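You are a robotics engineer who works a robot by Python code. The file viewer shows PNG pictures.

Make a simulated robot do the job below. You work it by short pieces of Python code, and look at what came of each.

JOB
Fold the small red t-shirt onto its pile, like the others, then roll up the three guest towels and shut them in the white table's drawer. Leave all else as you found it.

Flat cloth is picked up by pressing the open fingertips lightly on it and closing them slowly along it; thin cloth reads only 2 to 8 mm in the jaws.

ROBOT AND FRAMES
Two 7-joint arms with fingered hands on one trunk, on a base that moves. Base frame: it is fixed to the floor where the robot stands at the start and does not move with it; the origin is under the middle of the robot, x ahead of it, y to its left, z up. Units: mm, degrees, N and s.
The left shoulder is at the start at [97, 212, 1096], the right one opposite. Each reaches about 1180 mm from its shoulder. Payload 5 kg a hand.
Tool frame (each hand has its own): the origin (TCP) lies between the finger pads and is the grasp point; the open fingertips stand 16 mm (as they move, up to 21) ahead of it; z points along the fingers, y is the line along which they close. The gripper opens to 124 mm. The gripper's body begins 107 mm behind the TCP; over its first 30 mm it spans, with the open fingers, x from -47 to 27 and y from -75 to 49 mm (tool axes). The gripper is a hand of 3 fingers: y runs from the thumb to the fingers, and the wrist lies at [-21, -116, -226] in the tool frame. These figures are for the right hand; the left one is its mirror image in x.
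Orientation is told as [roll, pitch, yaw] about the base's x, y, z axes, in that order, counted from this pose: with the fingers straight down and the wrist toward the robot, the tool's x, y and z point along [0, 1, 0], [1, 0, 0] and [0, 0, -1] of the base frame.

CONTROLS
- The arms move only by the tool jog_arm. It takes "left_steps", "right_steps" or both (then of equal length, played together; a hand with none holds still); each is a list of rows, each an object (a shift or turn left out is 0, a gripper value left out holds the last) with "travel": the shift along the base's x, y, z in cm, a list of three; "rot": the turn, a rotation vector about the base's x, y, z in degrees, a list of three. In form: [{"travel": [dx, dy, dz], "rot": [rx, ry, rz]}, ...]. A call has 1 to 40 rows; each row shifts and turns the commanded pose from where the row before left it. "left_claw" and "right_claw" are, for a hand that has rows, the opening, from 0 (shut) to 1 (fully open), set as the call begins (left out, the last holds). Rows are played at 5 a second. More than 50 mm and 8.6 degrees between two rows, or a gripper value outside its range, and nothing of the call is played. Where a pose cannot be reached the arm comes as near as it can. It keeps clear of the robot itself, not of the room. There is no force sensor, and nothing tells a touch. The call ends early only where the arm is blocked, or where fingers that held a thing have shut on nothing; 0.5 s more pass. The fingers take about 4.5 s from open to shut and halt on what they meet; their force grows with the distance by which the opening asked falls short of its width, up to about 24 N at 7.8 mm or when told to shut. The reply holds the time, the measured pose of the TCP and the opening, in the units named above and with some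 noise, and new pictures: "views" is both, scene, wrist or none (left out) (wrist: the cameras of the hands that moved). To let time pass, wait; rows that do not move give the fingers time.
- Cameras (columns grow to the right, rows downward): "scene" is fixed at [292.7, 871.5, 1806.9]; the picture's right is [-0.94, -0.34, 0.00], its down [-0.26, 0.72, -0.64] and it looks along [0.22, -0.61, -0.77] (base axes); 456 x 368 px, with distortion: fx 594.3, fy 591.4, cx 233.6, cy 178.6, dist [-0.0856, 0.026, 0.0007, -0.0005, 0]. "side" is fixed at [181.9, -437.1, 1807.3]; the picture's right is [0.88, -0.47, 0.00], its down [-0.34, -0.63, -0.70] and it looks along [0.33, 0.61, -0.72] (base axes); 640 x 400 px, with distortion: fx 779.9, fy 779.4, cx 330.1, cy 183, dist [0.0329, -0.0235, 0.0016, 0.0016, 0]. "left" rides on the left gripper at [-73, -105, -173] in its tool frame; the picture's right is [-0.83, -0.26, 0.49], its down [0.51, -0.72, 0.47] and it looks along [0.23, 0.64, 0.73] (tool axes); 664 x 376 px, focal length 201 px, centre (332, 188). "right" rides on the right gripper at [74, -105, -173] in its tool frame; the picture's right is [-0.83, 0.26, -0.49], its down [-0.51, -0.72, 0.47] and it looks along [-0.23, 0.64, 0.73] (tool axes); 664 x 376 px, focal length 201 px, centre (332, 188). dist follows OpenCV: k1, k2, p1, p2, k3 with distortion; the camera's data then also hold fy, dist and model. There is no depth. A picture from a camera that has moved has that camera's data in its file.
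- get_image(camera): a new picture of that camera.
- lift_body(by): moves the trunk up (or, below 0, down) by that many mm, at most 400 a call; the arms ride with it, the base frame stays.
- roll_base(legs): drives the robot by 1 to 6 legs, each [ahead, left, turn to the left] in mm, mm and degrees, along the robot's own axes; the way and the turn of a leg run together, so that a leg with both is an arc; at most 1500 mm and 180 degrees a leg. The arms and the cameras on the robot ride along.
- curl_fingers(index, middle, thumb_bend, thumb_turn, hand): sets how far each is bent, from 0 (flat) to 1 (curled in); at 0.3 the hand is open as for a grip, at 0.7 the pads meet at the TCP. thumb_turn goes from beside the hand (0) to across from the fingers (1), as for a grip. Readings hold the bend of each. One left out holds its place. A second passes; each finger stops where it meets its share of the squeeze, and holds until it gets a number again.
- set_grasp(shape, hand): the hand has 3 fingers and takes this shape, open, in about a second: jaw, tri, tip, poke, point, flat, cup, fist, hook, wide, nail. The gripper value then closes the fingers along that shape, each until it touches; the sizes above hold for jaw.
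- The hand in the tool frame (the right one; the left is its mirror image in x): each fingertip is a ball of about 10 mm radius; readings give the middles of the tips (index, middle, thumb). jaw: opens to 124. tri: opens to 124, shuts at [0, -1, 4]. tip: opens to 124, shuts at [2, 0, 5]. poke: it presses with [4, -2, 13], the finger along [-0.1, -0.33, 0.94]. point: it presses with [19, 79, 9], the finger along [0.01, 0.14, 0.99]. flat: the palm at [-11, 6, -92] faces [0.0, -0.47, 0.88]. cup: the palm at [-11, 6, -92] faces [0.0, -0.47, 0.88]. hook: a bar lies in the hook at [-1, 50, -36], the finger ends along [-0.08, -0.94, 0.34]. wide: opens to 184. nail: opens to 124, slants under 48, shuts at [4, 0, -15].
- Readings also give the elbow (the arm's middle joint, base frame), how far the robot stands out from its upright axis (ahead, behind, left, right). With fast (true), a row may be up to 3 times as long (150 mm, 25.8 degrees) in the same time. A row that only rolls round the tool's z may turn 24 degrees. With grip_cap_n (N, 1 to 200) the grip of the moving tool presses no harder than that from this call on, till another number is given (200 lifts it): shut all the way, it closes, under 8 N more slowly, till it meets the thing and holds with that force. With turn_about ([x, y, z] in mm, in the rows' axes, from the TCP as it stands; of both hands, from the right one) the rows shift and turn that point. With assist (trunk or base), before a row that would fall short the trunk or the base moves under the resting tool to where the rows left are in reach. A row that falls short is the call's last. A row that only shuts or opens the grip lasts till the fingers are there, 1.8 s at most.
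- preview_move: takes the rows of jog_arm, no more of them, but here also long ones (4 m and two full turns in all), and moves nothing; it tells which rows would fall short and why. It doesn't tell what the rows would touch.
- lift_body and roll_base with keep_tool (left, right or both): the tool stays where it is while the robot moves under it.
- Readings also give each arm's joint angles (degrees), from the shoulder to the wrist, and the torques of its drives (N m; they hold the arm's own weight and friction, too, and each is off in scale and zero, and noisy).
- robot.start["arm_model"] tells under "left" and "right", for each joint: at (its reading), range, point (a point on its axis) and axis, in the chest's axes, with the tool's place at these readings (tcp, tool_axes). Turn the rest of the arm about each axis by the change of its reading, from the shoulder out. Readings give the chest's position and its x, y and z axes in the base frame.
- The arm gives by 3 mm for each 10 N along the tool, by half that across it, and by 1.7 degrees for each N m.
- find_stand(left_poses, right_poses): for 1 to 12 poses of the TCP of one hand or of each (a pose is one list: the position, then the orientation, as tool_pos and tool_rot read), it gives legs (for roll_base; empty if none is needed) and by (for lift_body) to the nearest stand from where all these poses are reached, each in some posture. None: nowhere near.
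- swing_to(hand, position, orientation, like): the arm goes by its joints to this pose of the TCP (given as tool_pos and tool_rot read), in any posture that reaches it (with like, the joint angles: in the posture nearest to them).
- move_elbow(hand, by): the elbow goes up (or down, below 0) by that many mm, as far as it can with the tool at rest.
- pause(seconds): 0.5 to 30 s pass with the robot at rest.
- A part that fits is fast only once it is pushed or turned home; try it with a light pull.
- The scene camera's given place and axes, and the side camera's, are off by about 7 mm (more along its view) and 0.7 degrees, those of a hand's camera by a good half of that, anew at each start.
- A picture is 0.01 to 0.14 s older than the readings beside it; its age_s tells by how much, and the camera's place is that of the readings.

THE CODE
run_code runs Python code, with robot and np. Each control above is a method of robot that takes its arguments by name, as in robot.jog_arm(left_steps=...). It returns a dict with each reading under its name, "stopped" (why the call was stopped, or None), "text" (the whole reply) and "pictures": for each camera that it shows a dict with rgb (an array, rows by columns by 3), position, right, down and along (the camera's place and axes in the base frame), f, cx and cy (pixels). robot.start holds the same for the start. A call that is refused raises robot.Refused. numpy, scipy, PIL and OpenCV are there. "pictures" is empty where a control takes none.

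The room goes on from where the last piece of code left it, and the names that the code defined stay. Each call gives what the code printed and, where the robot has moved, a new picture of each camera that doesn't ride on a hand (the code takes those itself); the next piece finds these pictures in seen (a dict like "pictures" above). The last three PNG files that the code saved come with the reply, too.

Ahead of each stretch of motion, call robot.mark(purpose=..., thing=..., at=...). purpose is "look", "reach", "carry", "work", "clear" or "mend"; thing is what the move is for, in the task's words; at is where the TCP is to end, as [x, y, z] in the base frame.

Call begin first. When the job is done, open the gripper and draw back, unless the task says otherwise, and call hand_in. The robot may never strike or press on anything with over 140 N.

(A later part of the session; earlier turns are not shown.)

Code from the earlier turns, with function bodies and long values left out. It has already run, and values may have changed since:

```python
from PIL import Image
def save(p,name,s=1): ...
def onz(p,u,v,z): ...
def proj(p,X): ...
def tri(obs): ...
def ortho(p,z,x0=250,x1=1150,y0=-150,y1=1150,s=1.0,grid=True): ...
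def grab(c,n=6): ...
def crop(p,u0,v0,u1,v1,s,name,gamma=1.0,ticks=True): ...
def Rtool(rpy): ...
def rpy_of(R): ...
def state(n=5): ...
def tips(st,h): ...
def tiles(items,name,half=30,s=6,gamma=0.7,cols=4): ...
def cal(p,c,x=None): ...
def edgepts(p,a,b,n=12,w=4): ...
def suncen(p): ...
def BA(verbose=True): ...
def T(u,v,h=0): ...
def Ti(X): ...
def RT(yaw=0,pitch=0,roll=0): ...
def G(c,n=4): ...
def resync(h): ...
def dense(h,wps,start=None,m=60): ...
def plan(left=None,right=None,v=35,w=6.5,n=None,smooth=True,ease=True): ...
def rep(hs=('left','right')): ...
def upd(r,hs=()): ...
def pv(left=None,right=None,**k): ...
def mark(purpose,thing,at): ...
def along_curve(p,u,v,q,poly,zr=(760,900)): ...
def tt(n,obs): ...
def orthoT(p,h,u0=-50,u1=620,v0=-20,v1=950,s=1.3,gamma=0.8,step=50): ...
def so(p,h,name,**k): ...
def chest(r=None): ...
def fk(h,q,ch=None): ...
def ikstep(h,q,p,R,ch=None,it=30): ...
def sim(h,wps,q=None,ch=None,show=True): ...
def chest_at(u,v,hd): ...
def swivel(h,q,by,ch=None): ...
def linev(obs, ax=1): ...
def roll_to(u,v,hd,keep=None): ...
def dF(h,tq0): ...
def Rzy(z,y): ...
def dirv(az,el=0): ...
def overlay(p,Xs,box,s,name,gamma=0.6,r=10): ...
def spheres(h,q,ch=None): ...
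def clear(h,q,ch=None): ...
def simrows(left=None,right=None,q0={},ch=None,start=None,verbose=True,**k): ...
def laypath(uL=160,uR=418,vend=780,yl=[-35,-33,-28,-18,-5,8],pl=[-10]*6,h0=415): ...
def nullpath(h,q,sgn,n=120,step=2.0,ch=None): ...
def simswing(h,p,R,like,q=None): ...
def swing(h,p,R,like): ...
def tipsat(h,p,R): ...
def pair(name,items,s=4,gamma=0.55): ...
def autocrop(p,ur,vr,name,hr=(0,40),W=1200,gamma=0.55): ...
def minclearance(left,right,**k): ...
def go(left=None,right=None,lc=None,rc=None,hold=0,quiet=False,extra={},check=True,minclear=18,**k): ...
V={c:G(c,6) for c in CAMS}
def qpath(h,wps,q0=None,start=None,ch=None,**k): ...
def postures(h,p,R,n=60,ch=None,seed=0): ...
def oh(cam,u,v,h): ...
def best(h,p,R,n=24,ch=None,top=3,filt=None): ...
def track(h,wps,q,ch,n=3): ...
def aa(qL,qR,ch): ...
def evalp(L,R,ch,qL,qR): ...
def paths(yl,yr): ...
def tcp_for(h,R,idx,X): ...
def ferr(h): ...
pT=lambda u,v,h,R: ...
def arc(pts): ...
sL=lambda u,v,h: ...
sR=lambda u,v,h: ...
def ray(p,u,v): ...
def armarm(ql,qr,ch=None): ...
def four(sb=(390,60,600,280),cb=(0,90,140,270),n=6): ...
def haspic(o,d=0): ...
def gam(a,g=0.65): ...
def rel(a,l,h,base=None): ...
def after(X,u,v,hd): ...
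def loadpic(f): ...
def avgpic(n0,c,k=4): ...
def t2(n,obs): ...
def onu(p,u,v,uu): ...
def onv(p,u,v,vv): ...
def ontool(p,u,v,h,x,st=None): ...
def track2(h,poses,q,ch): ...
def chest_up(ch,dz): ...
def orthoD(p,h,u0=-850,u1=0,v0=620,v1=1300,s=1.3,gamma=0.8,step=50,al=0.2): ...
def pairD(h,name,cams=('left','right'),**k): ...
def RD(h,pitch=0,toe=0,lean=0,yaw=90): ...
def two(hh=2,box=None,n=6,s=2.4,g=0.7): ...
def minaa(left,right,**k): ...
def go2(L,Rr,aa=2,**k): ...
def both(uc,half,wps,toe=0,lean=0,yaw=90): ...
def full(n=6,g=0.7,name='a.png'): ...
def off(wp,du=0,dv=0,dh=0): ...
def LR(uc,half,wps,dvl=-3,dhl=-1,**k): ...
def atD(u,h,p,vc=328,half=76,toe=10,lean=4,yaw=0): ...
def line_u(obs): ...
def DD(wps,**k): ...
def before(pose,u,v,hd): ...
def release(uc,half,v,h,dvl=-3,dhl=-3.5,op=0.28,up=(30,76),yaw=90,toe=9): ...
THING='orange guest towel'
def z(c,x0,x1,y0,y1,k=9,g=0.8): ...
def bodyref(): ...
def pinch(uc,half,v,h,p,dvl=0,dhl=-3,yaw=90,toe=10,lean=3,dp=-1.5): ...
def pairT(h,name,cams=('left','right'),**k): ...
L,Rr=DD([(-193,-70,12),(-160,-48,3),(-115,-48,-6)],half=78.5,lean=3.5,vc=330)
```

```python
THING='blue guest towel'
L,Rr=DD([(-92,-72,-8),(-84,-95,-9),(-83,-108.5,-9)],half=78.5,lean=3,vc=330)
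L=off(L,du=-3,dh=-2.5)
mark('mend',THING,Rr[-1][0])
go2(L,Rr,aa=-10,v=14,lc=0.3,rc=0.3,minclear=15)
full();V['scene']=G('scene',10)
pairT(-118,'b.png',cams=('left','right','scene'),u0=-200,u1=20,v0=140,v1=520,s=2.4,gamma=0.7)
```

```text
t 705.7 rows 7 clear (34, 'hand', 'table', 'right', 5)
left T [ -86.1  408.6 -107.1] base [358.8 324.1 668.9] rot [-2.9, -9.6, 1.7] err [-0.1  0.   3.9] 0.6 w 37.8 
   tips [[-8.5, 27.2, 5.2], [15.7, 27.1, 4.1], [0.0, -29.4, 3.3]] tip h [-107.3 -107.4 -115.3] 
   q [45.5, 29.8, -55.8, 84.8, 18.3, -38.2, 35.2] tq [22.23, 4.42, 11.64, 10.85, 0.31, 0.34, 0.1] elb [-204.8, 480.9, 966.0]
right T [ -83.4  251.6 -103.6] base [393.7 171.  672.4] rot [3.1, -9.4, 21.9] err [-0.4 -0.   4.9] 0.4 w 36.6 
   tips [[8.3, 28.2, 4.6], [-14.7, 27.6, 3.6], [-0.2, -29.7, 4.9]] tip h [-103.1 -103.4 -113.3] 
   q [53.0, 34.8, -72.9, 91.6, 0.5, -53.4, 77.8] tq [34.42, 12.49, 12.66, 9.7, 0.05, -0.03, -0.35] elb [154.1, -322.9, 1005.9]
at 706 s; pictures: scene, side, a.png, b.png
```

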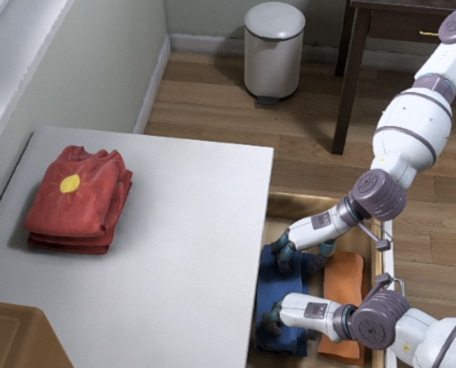

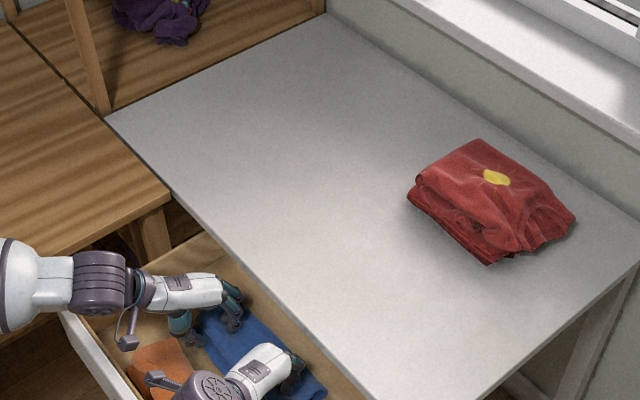

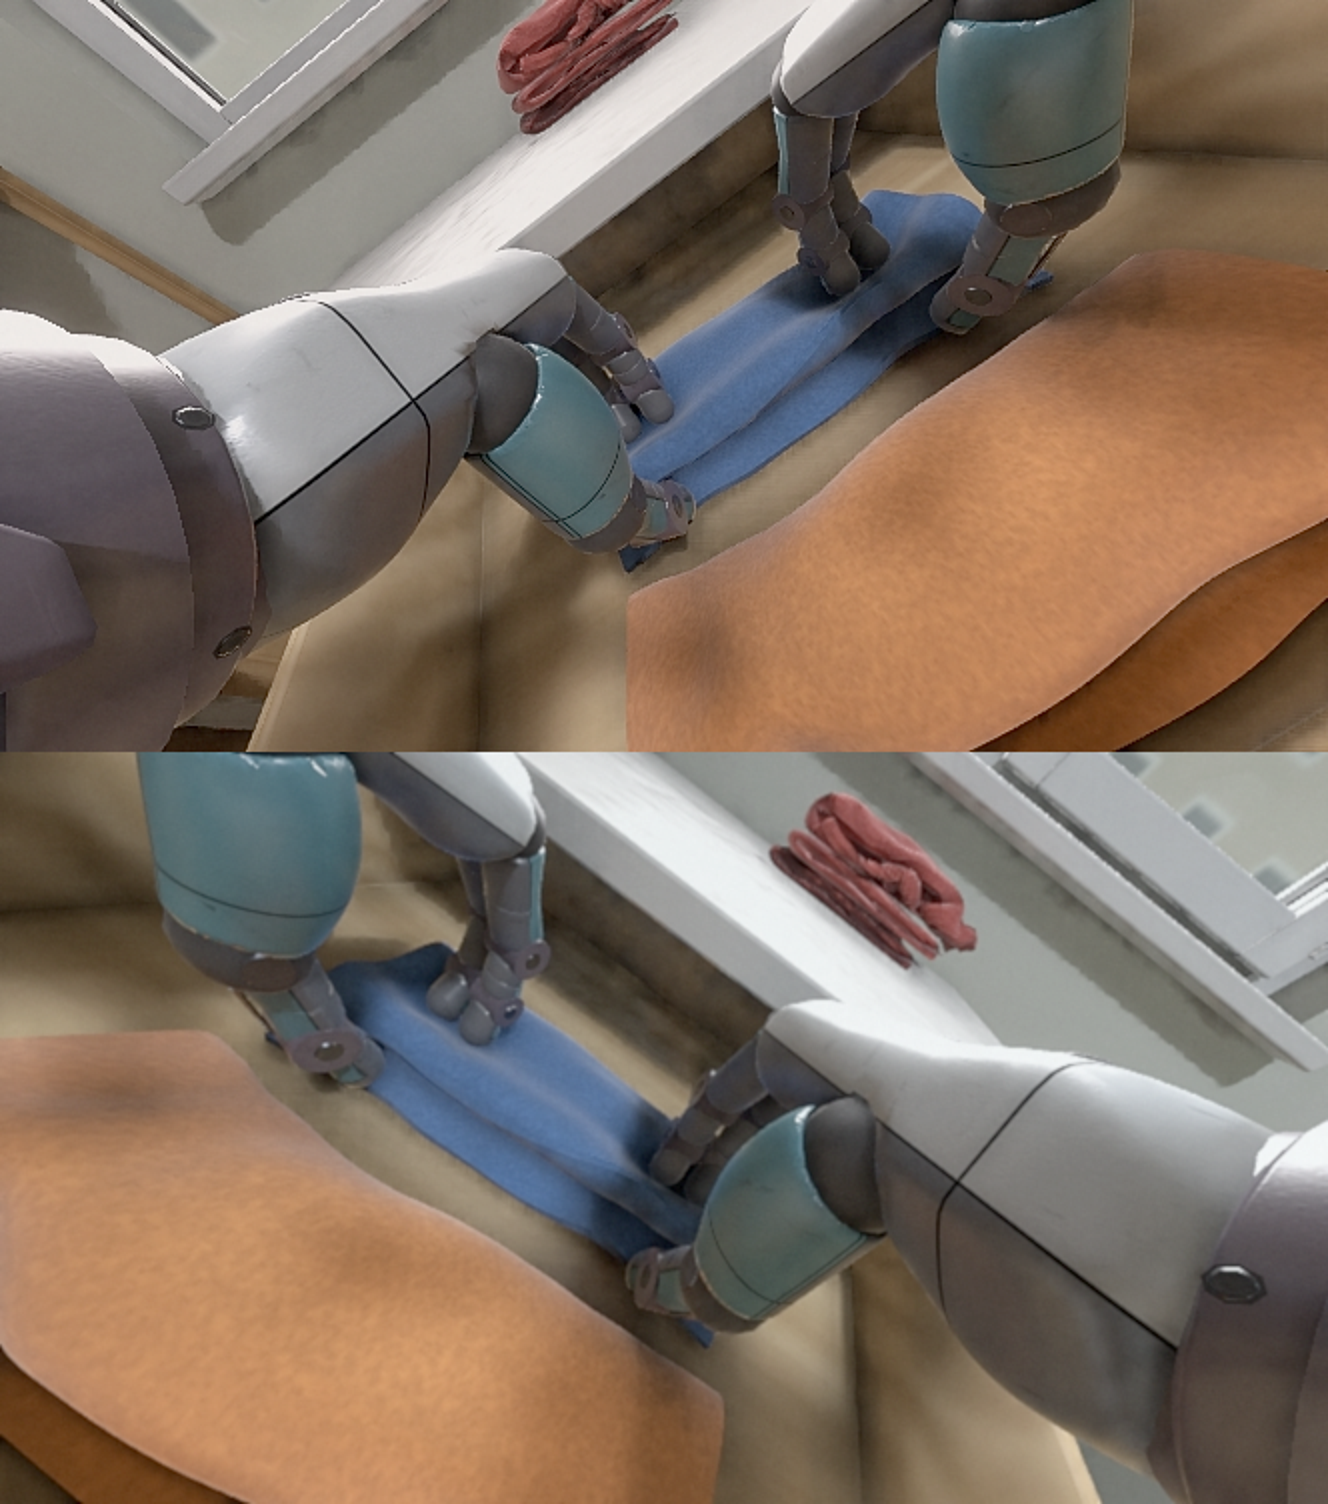

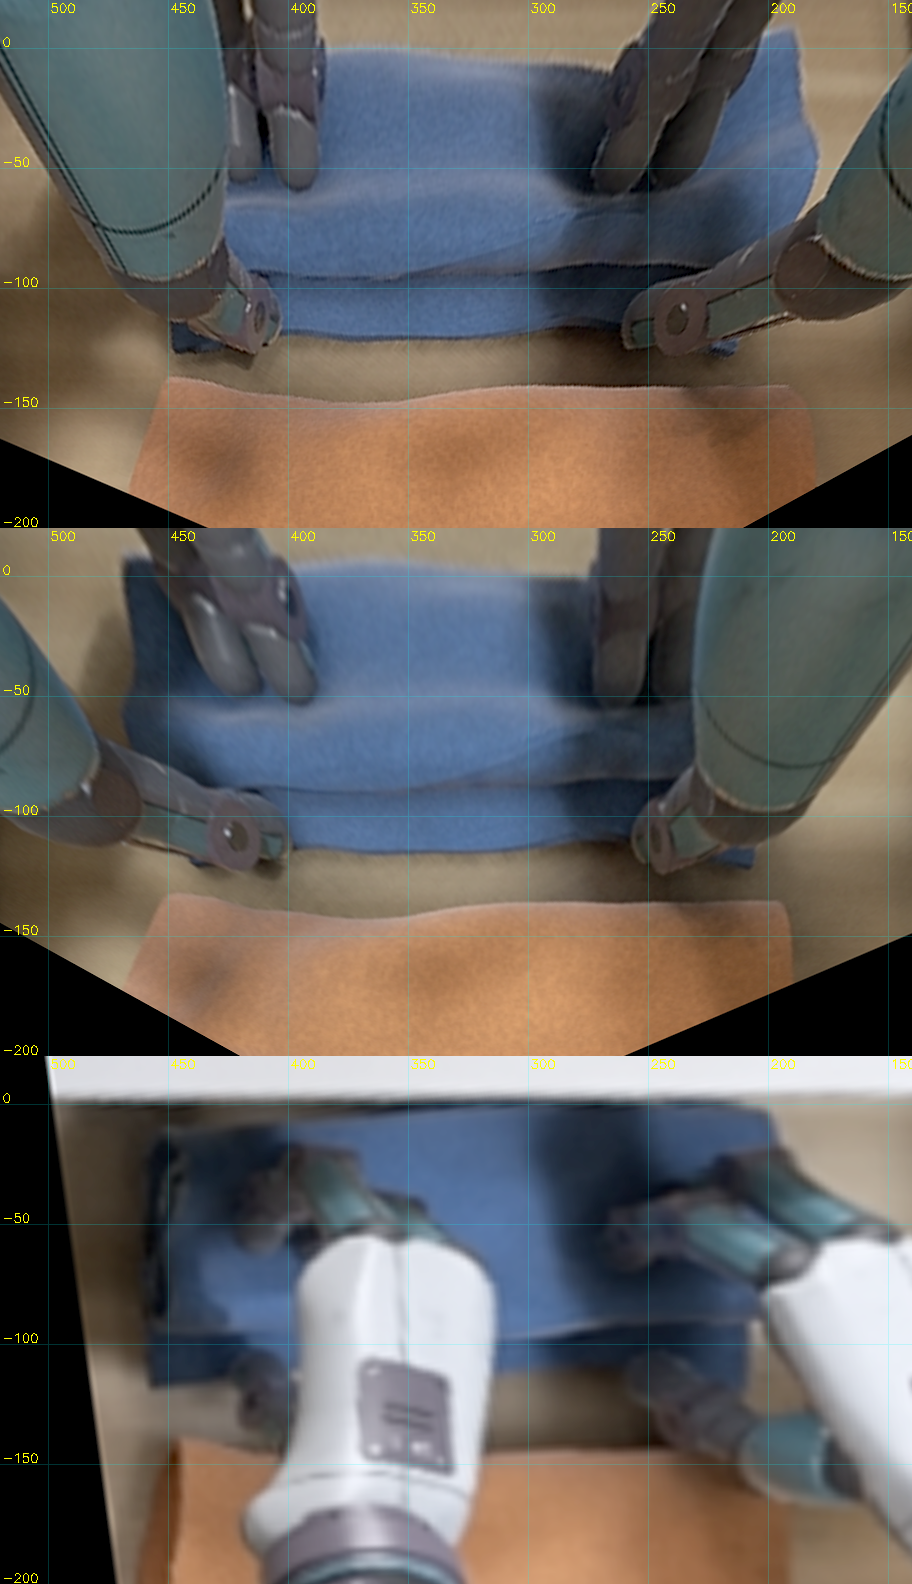

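```python
L,Rr=DD([(-83,-106.5,-11),(-81,-106.5,-11),(-79,-106.3,-10),(-77.5,-106,-9),(-76,-105.5,-8),(-75,-105,-7)],half=78.5,lean=3,vc=330)
L=off(L,du=-3,dh=-3.5)
go2(L,Rr,aa=-10,lc=0,rc=0,n=6,ease=False,hold=2,minclear=15)
L,Rr=DD([(-73,-75,-6),(-72,-30,-4)],half=78.5,lean=3,vc=330)
L=off(L,du=-3,dh=-2)
go2(L,Rr,aa=-10,v=16,minclear=15)
full();V['scene']=G('scene',10)
Image.fromarray(z('scene',245,385,215,368,k=8)).save('c.png')
```

```text
t 707.8 rows 8 clear (23, 'hand', 'table', 'right', 5)
left T [ -78.8  407.5 -104.4] base [366.2 324.6 671.6] rot [-3.3, -7.4, 1.6] err [-0.5 -1.1  4.1] 0.6 w 9.6 
   tips [[-8.2, 17.7, 5.4], [14.3, 22.2, 3.4], [0.3, -10.4, 3.9]] tip h [-107.  -105.7 -109.6] 
   q [47.7, 29.4, -56.8, 83.5, 22.0, -39.9, 33.5] tq [25.76, 5.78, 13.64, 9.66, -0.09, 0.23, 0.0] elb [-191.1, 482.9, 972.0]
right T [ -75.9  252.3 -101. ] base [400.8 173.3 675. ] rot [3.3, -7.5, 22.0] err [-1.1  0.6  4. ] 0.6 w 7.8 
   tips [[8.4, 18.5, 4.9], [-15.1, 22.3, 3.8], [0.6, -10.8, 4.2]] tip h [-103.  -102.7 -106.5] 
   q [54.3, 34.5, -72.7, 90.6, 4.4, -53.3, 75.5] tq [39.5, 13.84, 14.71, 9.81, -0.52, -0.02, -0.46] elb [161.0, -317.9, 1011.1]
t 711.1 rows 7 clear (20, 'hand', 'table', 'right', 2)
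left T [-75.3 409.4 -32.1] base [369.2 327.1 743.9] rot [-3.1, -4.2, 1.8] err [-0.5  0.8 -0.1] 0.2 w 6.2 
   tips [[-8.2, 16.1, 4.2], [15.1, 17.1, 3.4], [-0.9, -4.8, 2.6]] tip h [-34.7 -35.  -35. ] 
   q [52.1, 31.9, -56.9, 90.6, 27.6, -50.2, 33.4] tq [30.71, 5.3, 19.86, 13.06, -0.32, 1.14, 0.03] elb [-177.9, 508.8, 1000.2]
right T [-71.8 251.4 -29.8] base [405.  173.2 746.2] rot [3.2, -4.2, 21.8] err [ 0.2 -0.1  0.2] 0.3 w 6.2 
   tips [[9.4, 16.5, 5.4], [-15.7, 19.4, 4.4], [0.8, -6.8, 2.8]] tip h [-33.4 -33.6 -33. ] 
   q [59.1, 37.2, -71.8, 97.5, 14.3, -60.5, 70.9] tq [46.0, 12.97, 19.92, 12.02, -1.12, 0.19, -0.26] elb [185.0, -328.9, 1043.0]
at 711 s; pictures: scene, side, a.png, c.png
```

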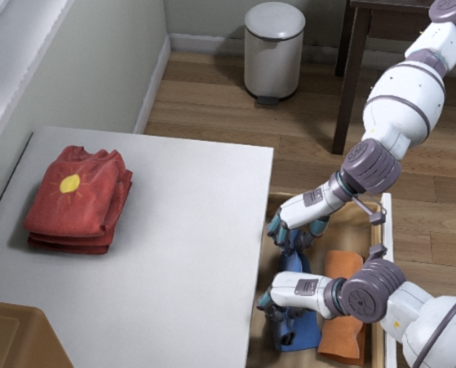

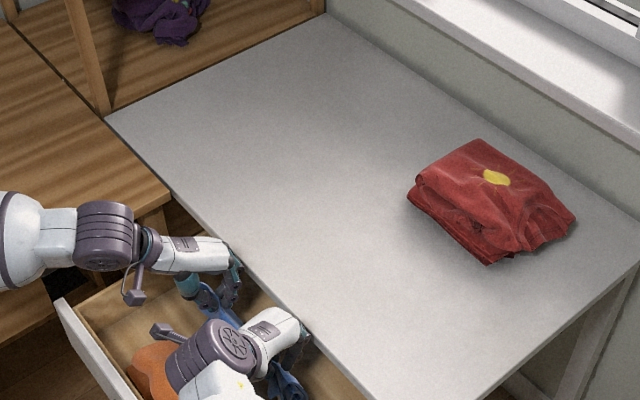

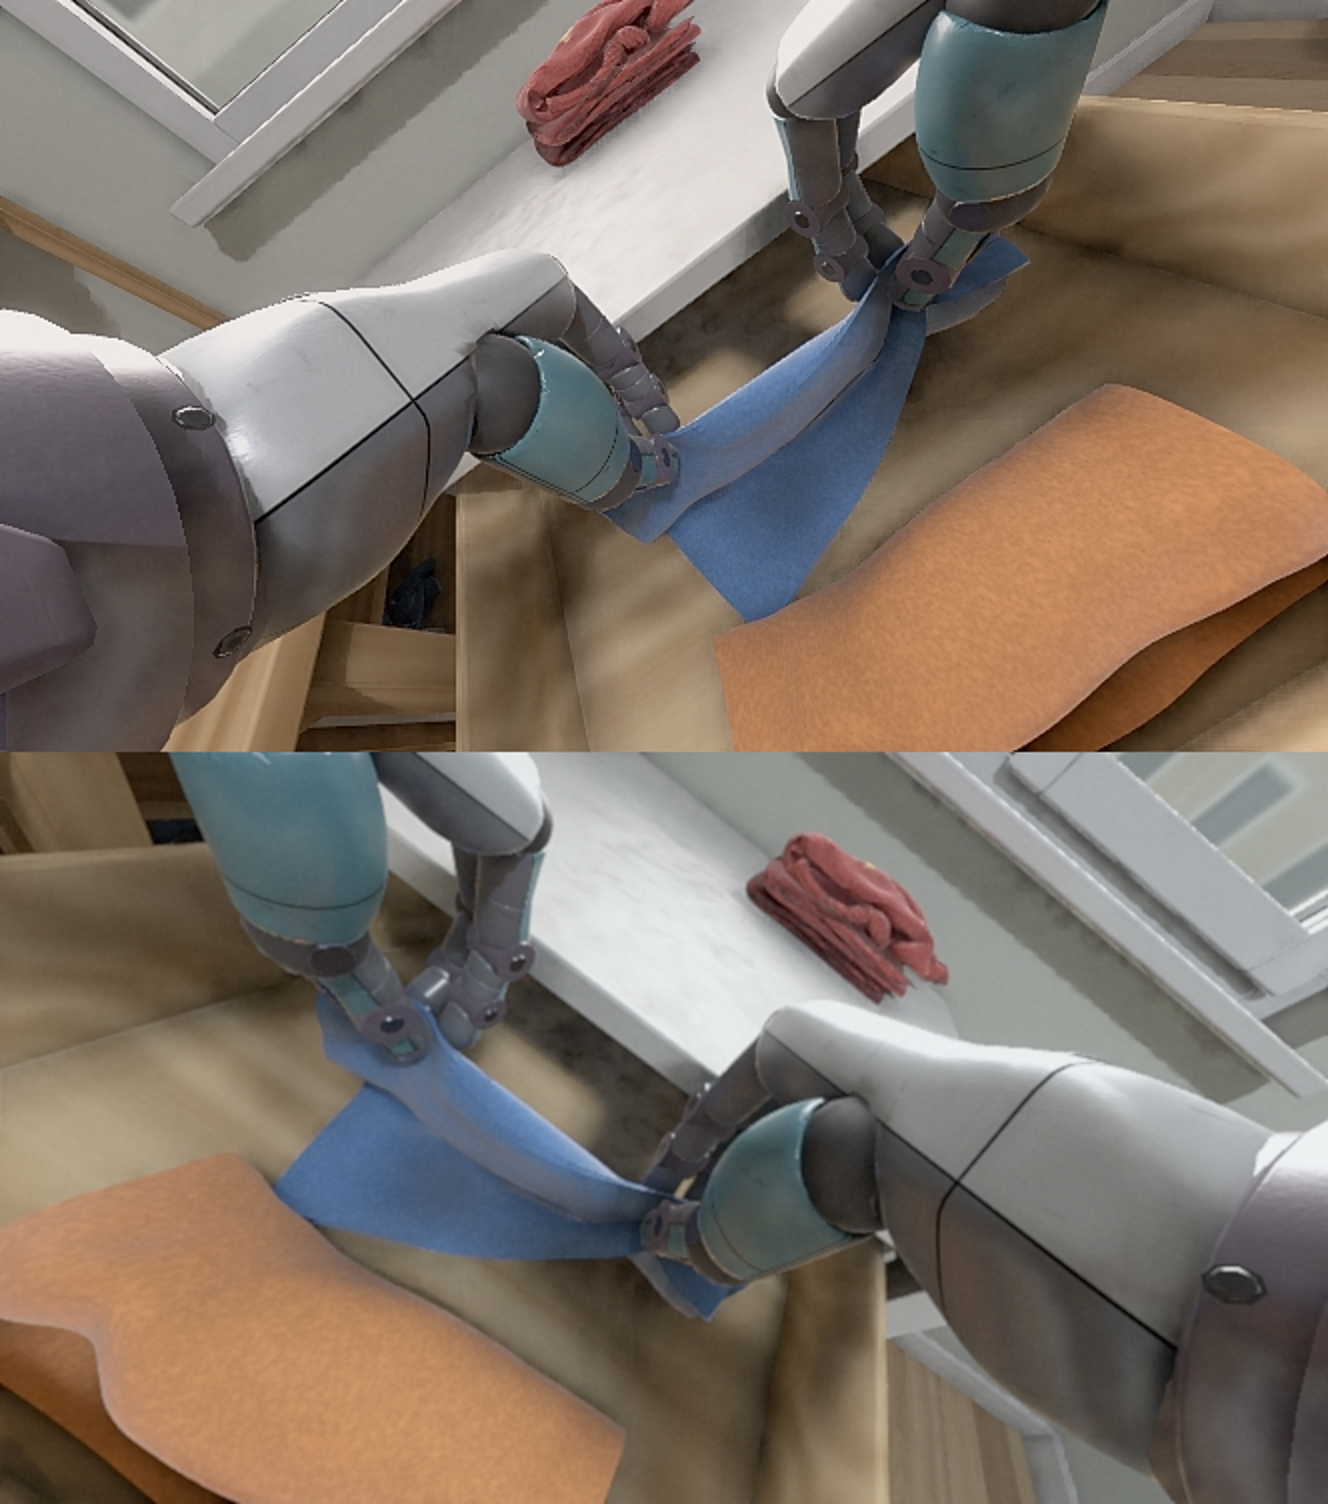

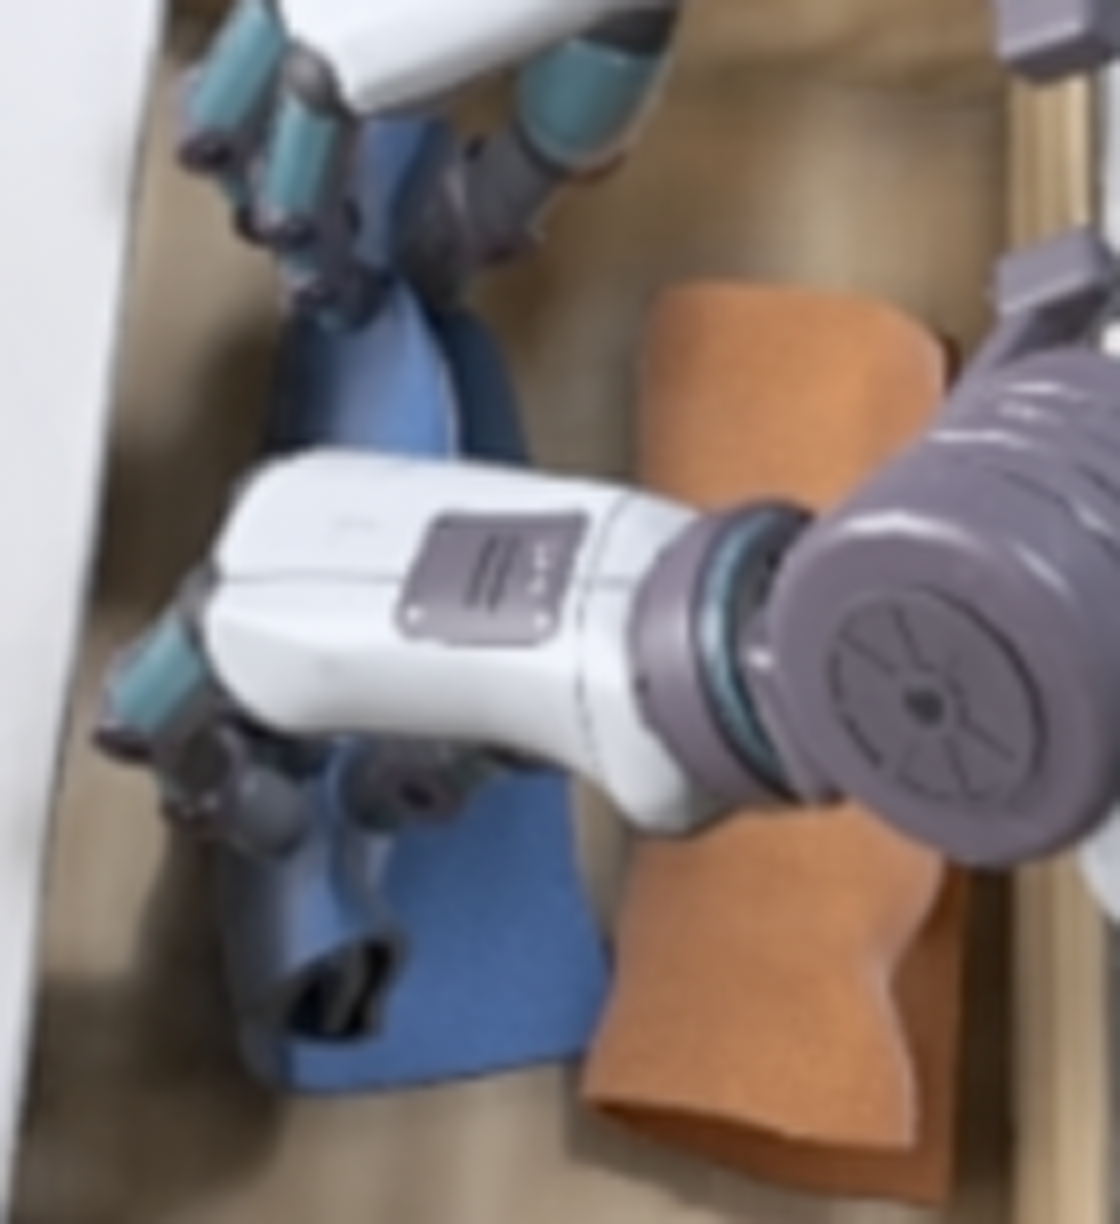

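```python
Ld,Rd=LR(-637,78.5,[(770,200,-3)],dvl=0,dhl=-2,toe=10,lean=3)
bl=before(Ld[0],-640,212,88);br=before(Rd[0],-640,212,88)
print(Ti(bl[0]).round(0),Ti(br[0]).round(0))
L,Rr=DD([(-85,60,-4),(-130,150,-3)],half=78.5,lean=3,vc=328)
L=off(L,du=-2,dh=-2)
simrows(L+[bl],Rr+[br],v=28);print(minaa(L+[bl],Rr+[br],v=28))
```

```text
[-258.  410.  198.] [-224.  257.  200.]
left 14 rows err 0.2 clear (49, 'hand', 'table', 0) q [ 52.  45. -50. 134.  27. -87.  58.] elb [-626.  785.  279.] wr [-387.  438.  416.]
right 14 rows err 0.2 clear (48, 'hand', 'table', 0) q [ 68.  47. -68. 132.  31. -82.  66.] elb [-375. -257.  347.] wr [-329.  177.  418.]
  arm-arm (15, 'cam', 'cam', 8)
(15, 'cam', 'cam')
at 711 s; pictures: none, as the robot has not moved
```

```python
Ld,Rd=LR(-637,78.5,[(795,198,-3)],dvl=0,dhl=-2,toe=10,lean=3)
bl=before(Ld[0],-640,212,88);br=before(Rd[0],-640,212,88)
L,Rr=DD([(-85,60,-4),(-125,150,-3)],half=78.5,lean=3,vc=329)
L=off(L,du=-2,dh=-2)
mark('mend',THING,Rd[0][0])
go2(L+[bl],Rr+[br],aa=-10,v=28)
V['scene']=G('scene',10)
Image.fromarray(z('scene',256,456,150,368,k=6)).save('c.png')
roll_to(-640,212,88)
full()
```

```text
t 714.5 rows 13 clear (49, 'hand', 'table', 'left', 0)
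left T [-234.  417.  195.] base [212.3 302.  971. ] rot [-3.0, -3.3, 14.1] err [-0.9  1.3 -1. ] 0.4 w 5.6 
   tips [[-8.2, 16.1, 4.2], [15.1, 17.0, 2.8], [-0.6, -4.8, 2.8]] tip h [192.2 192.4 192. ] 
   q [52.9, 44.7, -49.8, 130.9, 27.7, -85.0, 56.0] tq [24.01, 8.33, 18.17, 8.62, -0.76, 0.49, 0.01] elb [-239.0, 581.1, 1056.0]
right T [-199.9  262.8  197.7] base [277.3 158.1 973.7] rot [3.1, -3.1, 34.3] err [-0.5  0.5 -0.3] 0.1 w 6.2 
   tips [[9.4, 16.5, 5.4], [-16.4, 18.1, 3.9], [0.8, -6.8, 2.8]] tip h [193.7 193.9 194.6] 
   q [68.7, 45.8, -67.5, 128.8, 31.3, -79.7, 64.3] tq [42.64, 13.21, 20.87, 8.79, -1.16, 0.27, -0.45] elb [217.1, -378.9, 1122.8]
t 719.0 base [-141.2, 13.0, 99.2] [-639.  207.    0.] 87.4 chest [-145.4, 32.5, 1338.5] [[-0.1549, 0.9452, -0.2874], [-0.9868, -0.1618, -0.0002], [-0.0467, 0.2836, 0.9578]] [660.0, 260.0, 620.0, 620.0]
left T [-713.8  793.1  195.1] base [-334.4  571.7  971.1] rot [-3.0, -3.2, 91.1] err [0. 0. 0.] 0.0 w 5.6 
   tips [[-7.8, 15.3, 4.7], [15.1, 17.0, 2.8], [3.2, -3.4, 2.4]] tip h [191.7 192.5 192.4] 
   q [53.0, 44.6, -49.8, 130.8, 27.8, -85.0, 55.9] tq [24.26, 8.5, 18.41, 7.65, -0.96, 0.17, 0.0] elb [-706.8, 195.2, 1056.0]
right T [-556.2  791.5  197.9] base [-179.9  602.4  973.9] rot [3.1, -3.1, 111.3] err [0. 0. 0.] 0.0 w 5.6 
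   tips [[7.0, 16.2, 5.6], [-16.5, 17.5, 3.3], [4.9, -7.3, 3.7]] tip h [193.6 194.7 194.1] 
   q [68.7, 45.8, -67.5, 128.8, 31.4, -79.7, 64.3] tq [42.17, 14.23, 19.99, 8.74, -1.27, 0.18, -0.4] elb [329.9, 424.0, 1123.0]
at 720 s; pictures: scene, side, c.png, a.png
```

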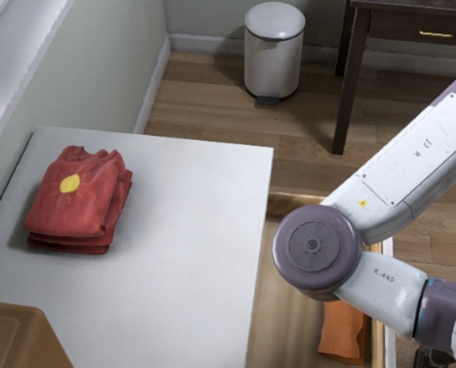

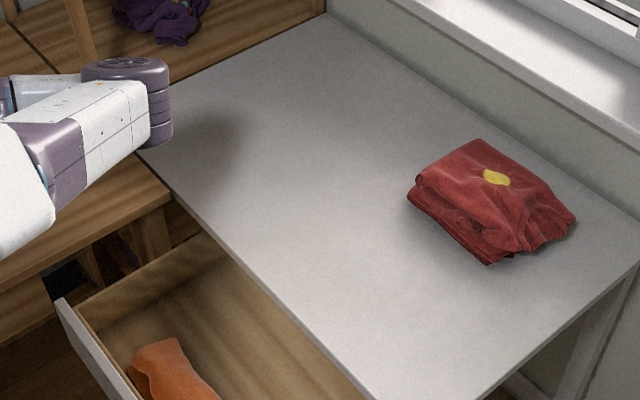

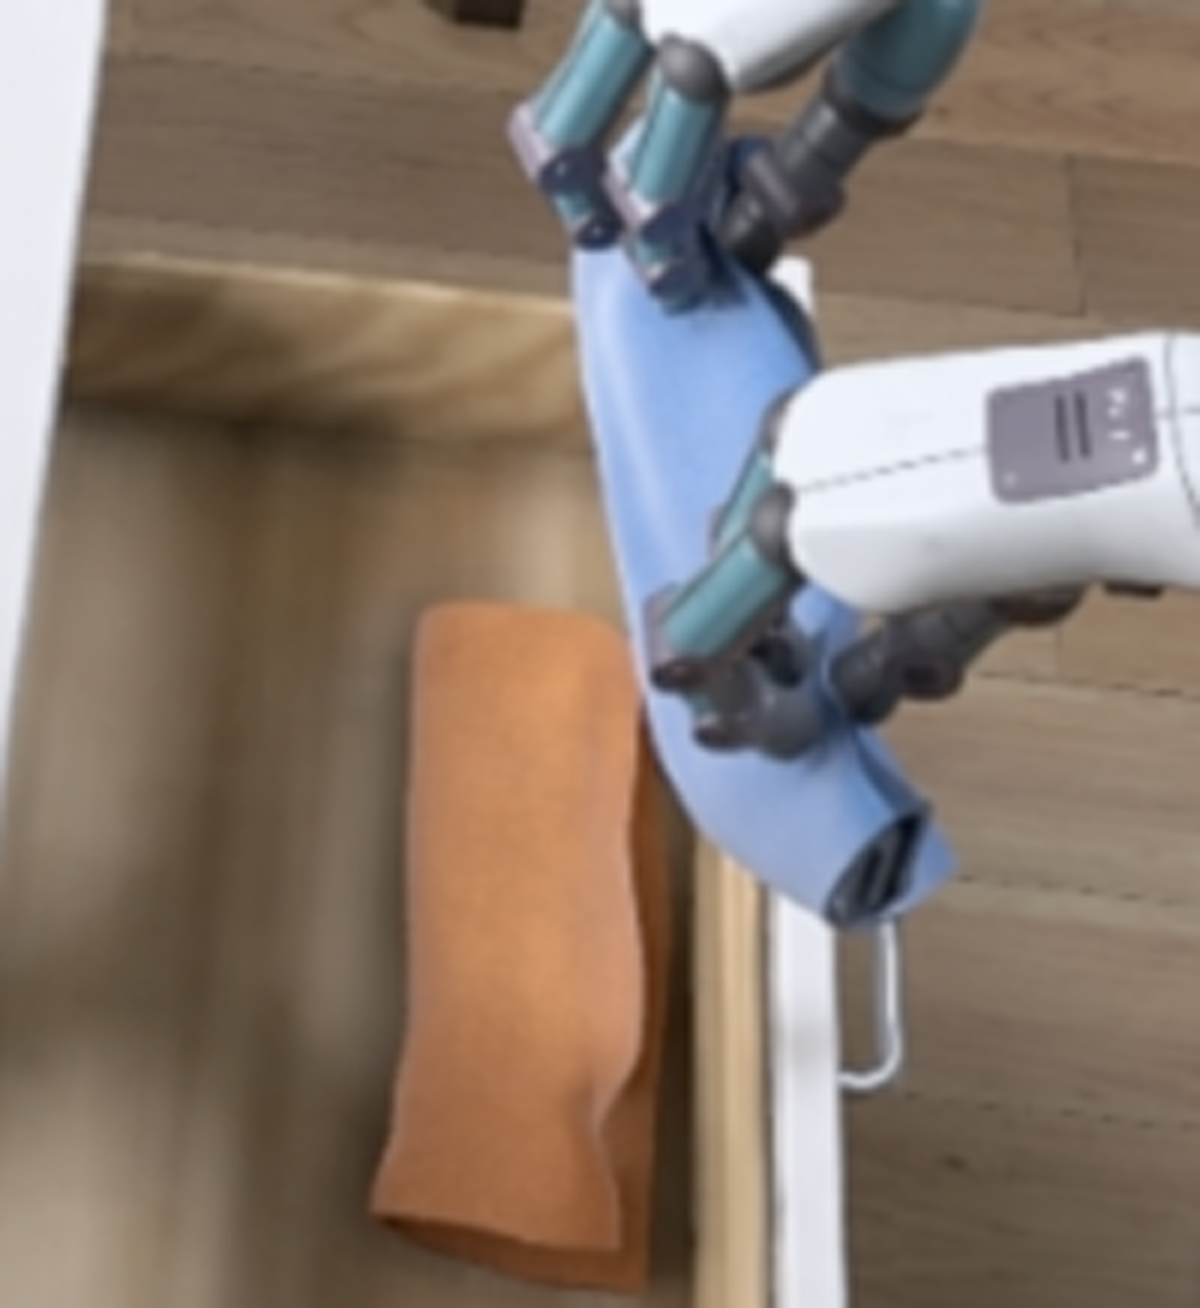

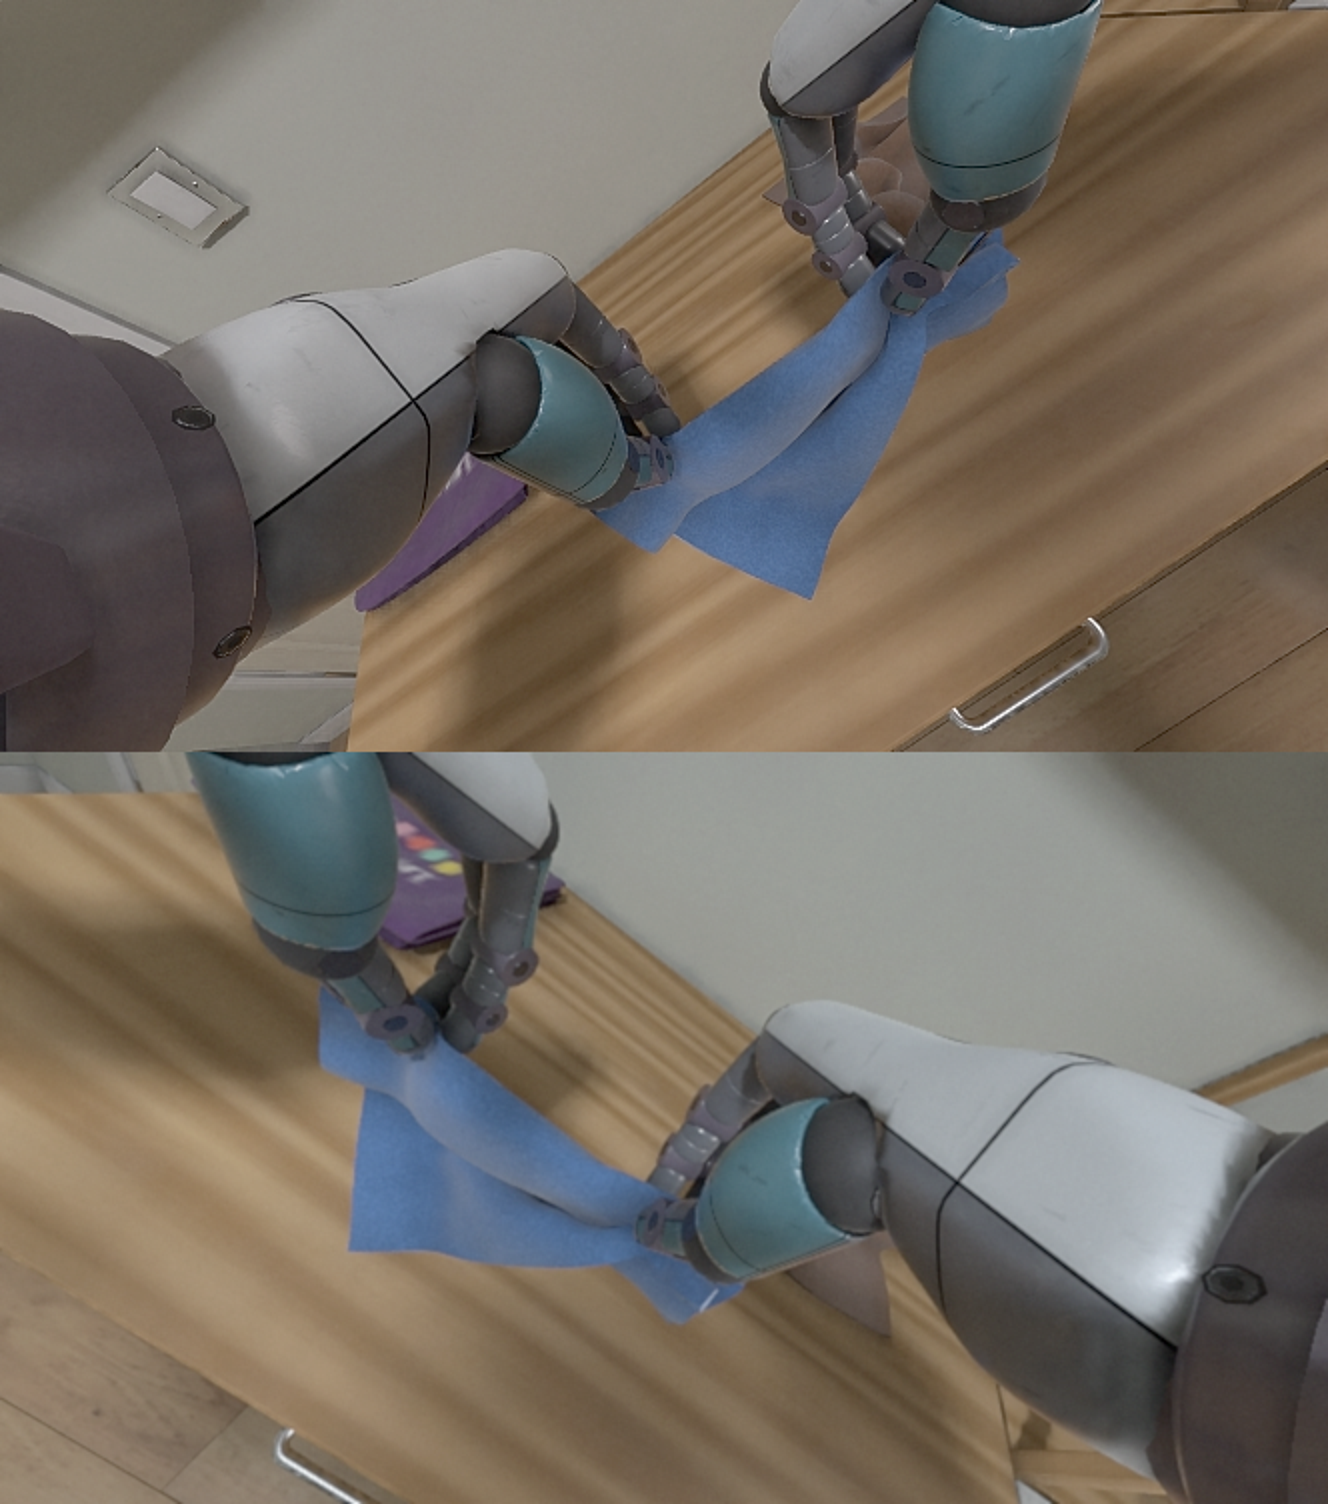

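```python
L,Rr=LR(-636,78.5,[(815,140,-2),(845,90,1),(872,62,6)],dvl=2,dhl=-2.5,toe=10,lean=3)
mark('mend',THING,Rr[-1][0])
go2(L,Rr,aa=-10,v=20)
two(10,(-820,-450,700,960))
```

```text
t 722.0 rows 10 clear (109, 'hand', 'desk', 'left', 9)
left T [-713.4  873.9   59.7] base [-350.6  650.8  835.7] rot [-3.0, 5.8, 91.8] err [1.1 0.1 0.2] 0.2 w 5.3 
   tips [[-7.7, 14.5, 5.3], [15.1, 17.0, 2.8], [3.2, -3.4, 2.4]] tip h [53.4 54.4 57.5] 
   q [52.9, 38.0, -53.5, 107.8, 30.5, -74.9, 48.0] tq [27.52, 7.34, 20.11, 11.75, -0.49, 0.71, 0.08] elb [-664.9, 221.1, 1027.1]
right T [-557.6  871.7   62.2] base [-197.7  680.6  838.2] rot [3.2, 6.1, 111.8] err [-0.  -0.4  0.2] 0.2 w 5.6 
   tips [[6.8, 16.1, 5.2], [-16.5, 17.5, 3.3], [4.2, -6.3, 3.5]] tip h [55.7 56.1 59.6] 
   q [66.5, 38.1, -70.9, 105.5, 35.8, -69.1, 54.6] tq [48.45, 11.69, 20.63, 11.42, -0.69, 0.64, -0.3] elb [275.9, 436.0, 1085.9]
at 722 s; pictures: scene, side, a.png, b.png
```

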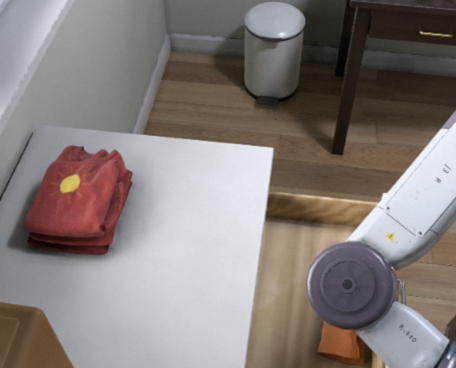

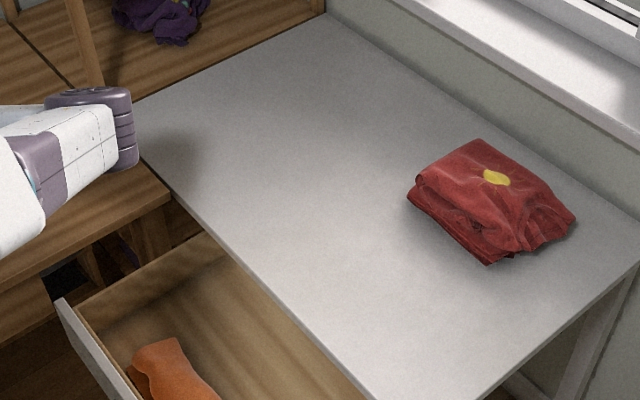

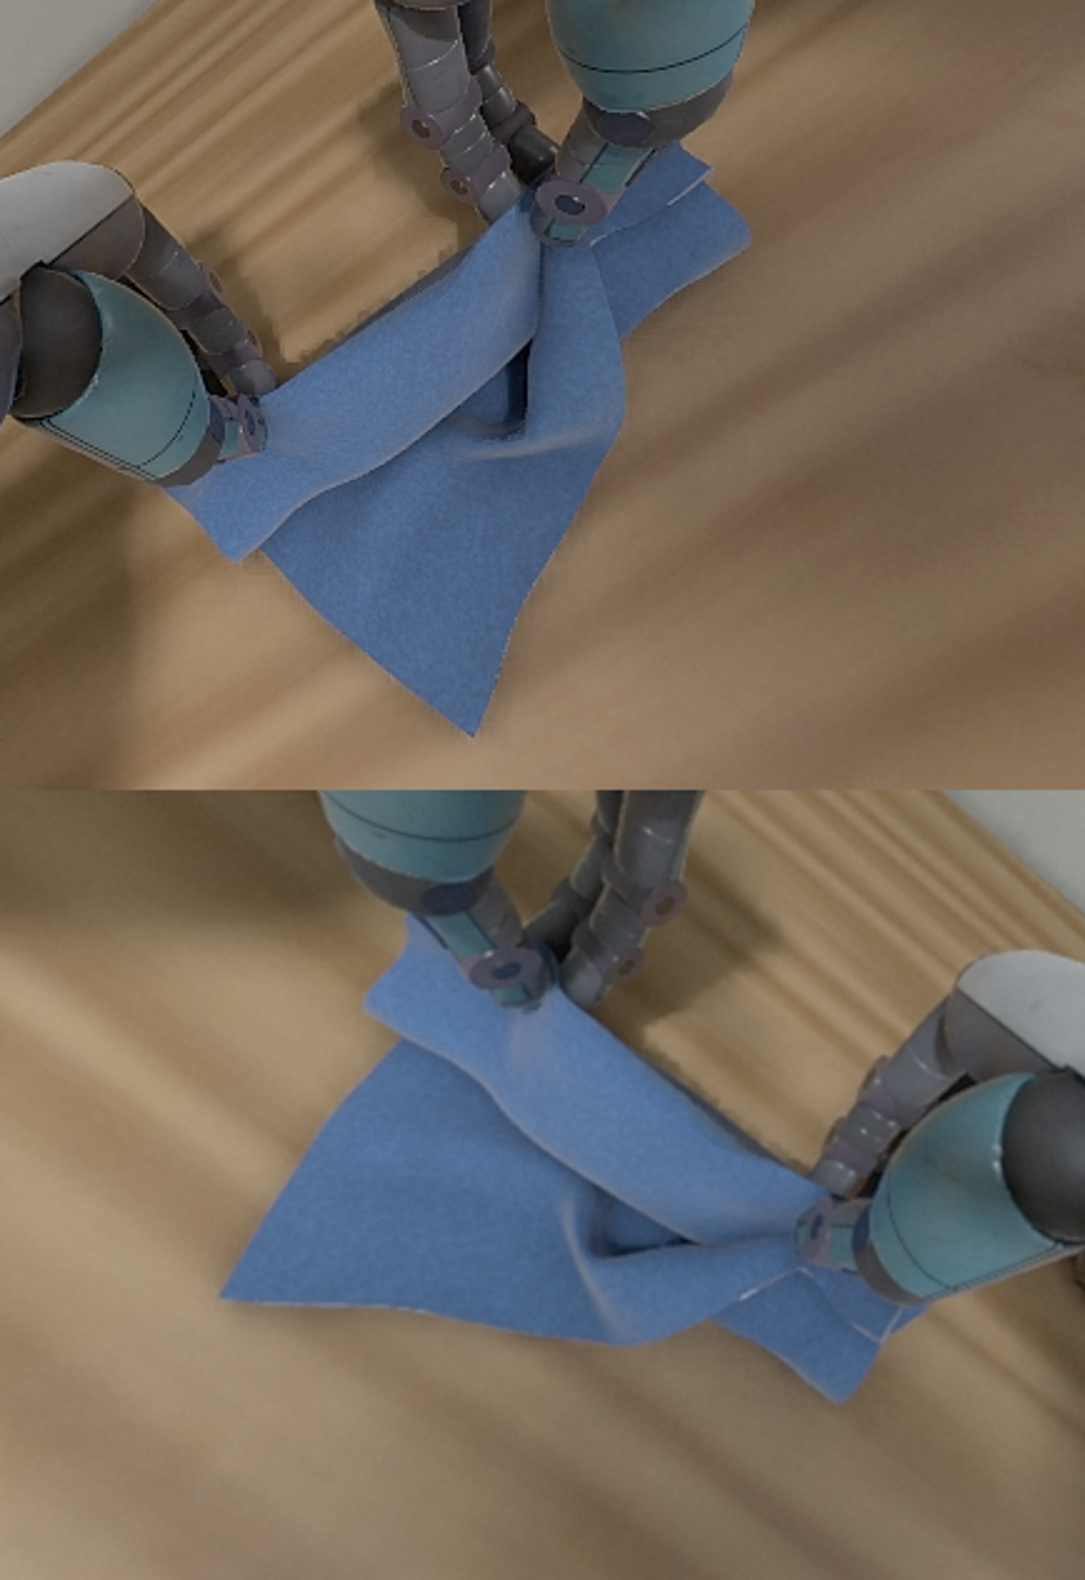

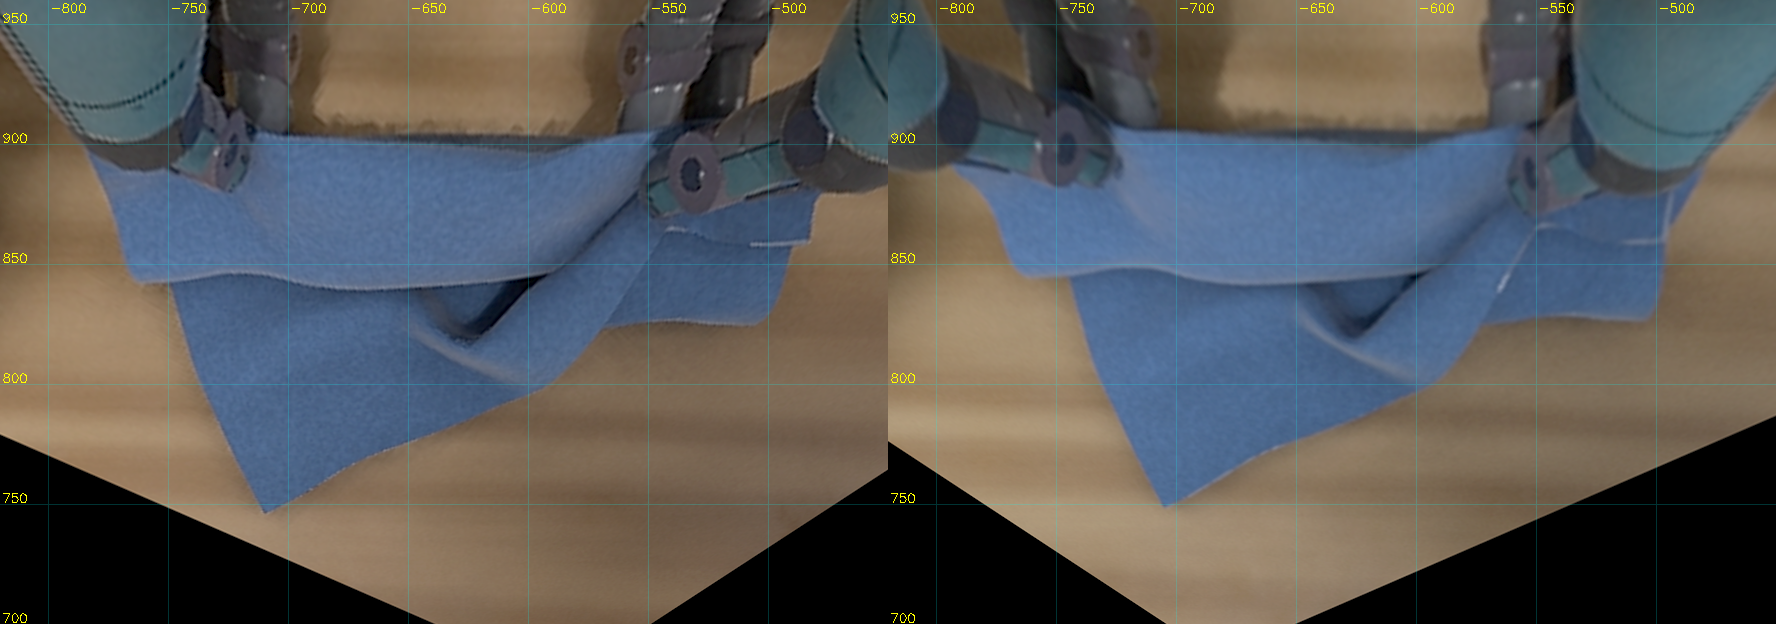

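```python
L,Rr=LR(-636,78.5,[(870,63,6),(866,66,7),(864,80,8),(866,100,6)],dvl=2,dhl=-2.5,toe=10,lean=3)
go2(None,Rr,aa=-10,n=8,ease=False,rc=0.32)
two(10,(-820,-450,700,960))
```

```text
t 723.9 rows 8 clear (113, 'hand', 'desk', 'right', 0)
right T [-557.6  866.1  100. ] base [-196.5  675.2  876. ] rot [3.2, 6.3, 111.7] err [-0.1  0.1  0. ] 0.4 w 40.0 
   tips [[8.4, 29.3, 5.4], [-15.5, 29.6, 4.5], [0.5, -31.3, 3.1]] tip h [ 91.9  91.4 100.4] 
   q [68.9, 39.1, -70.2, 108.8, 38.3, -72.6, 55.3] tq [48.89, 8.18, 21.03, 10.73, -0.68, 0.66, -0.28] elb [282.0, 444.0, 1100.9]
at 724 s; pictures: scene, side, a.png, b.png
```

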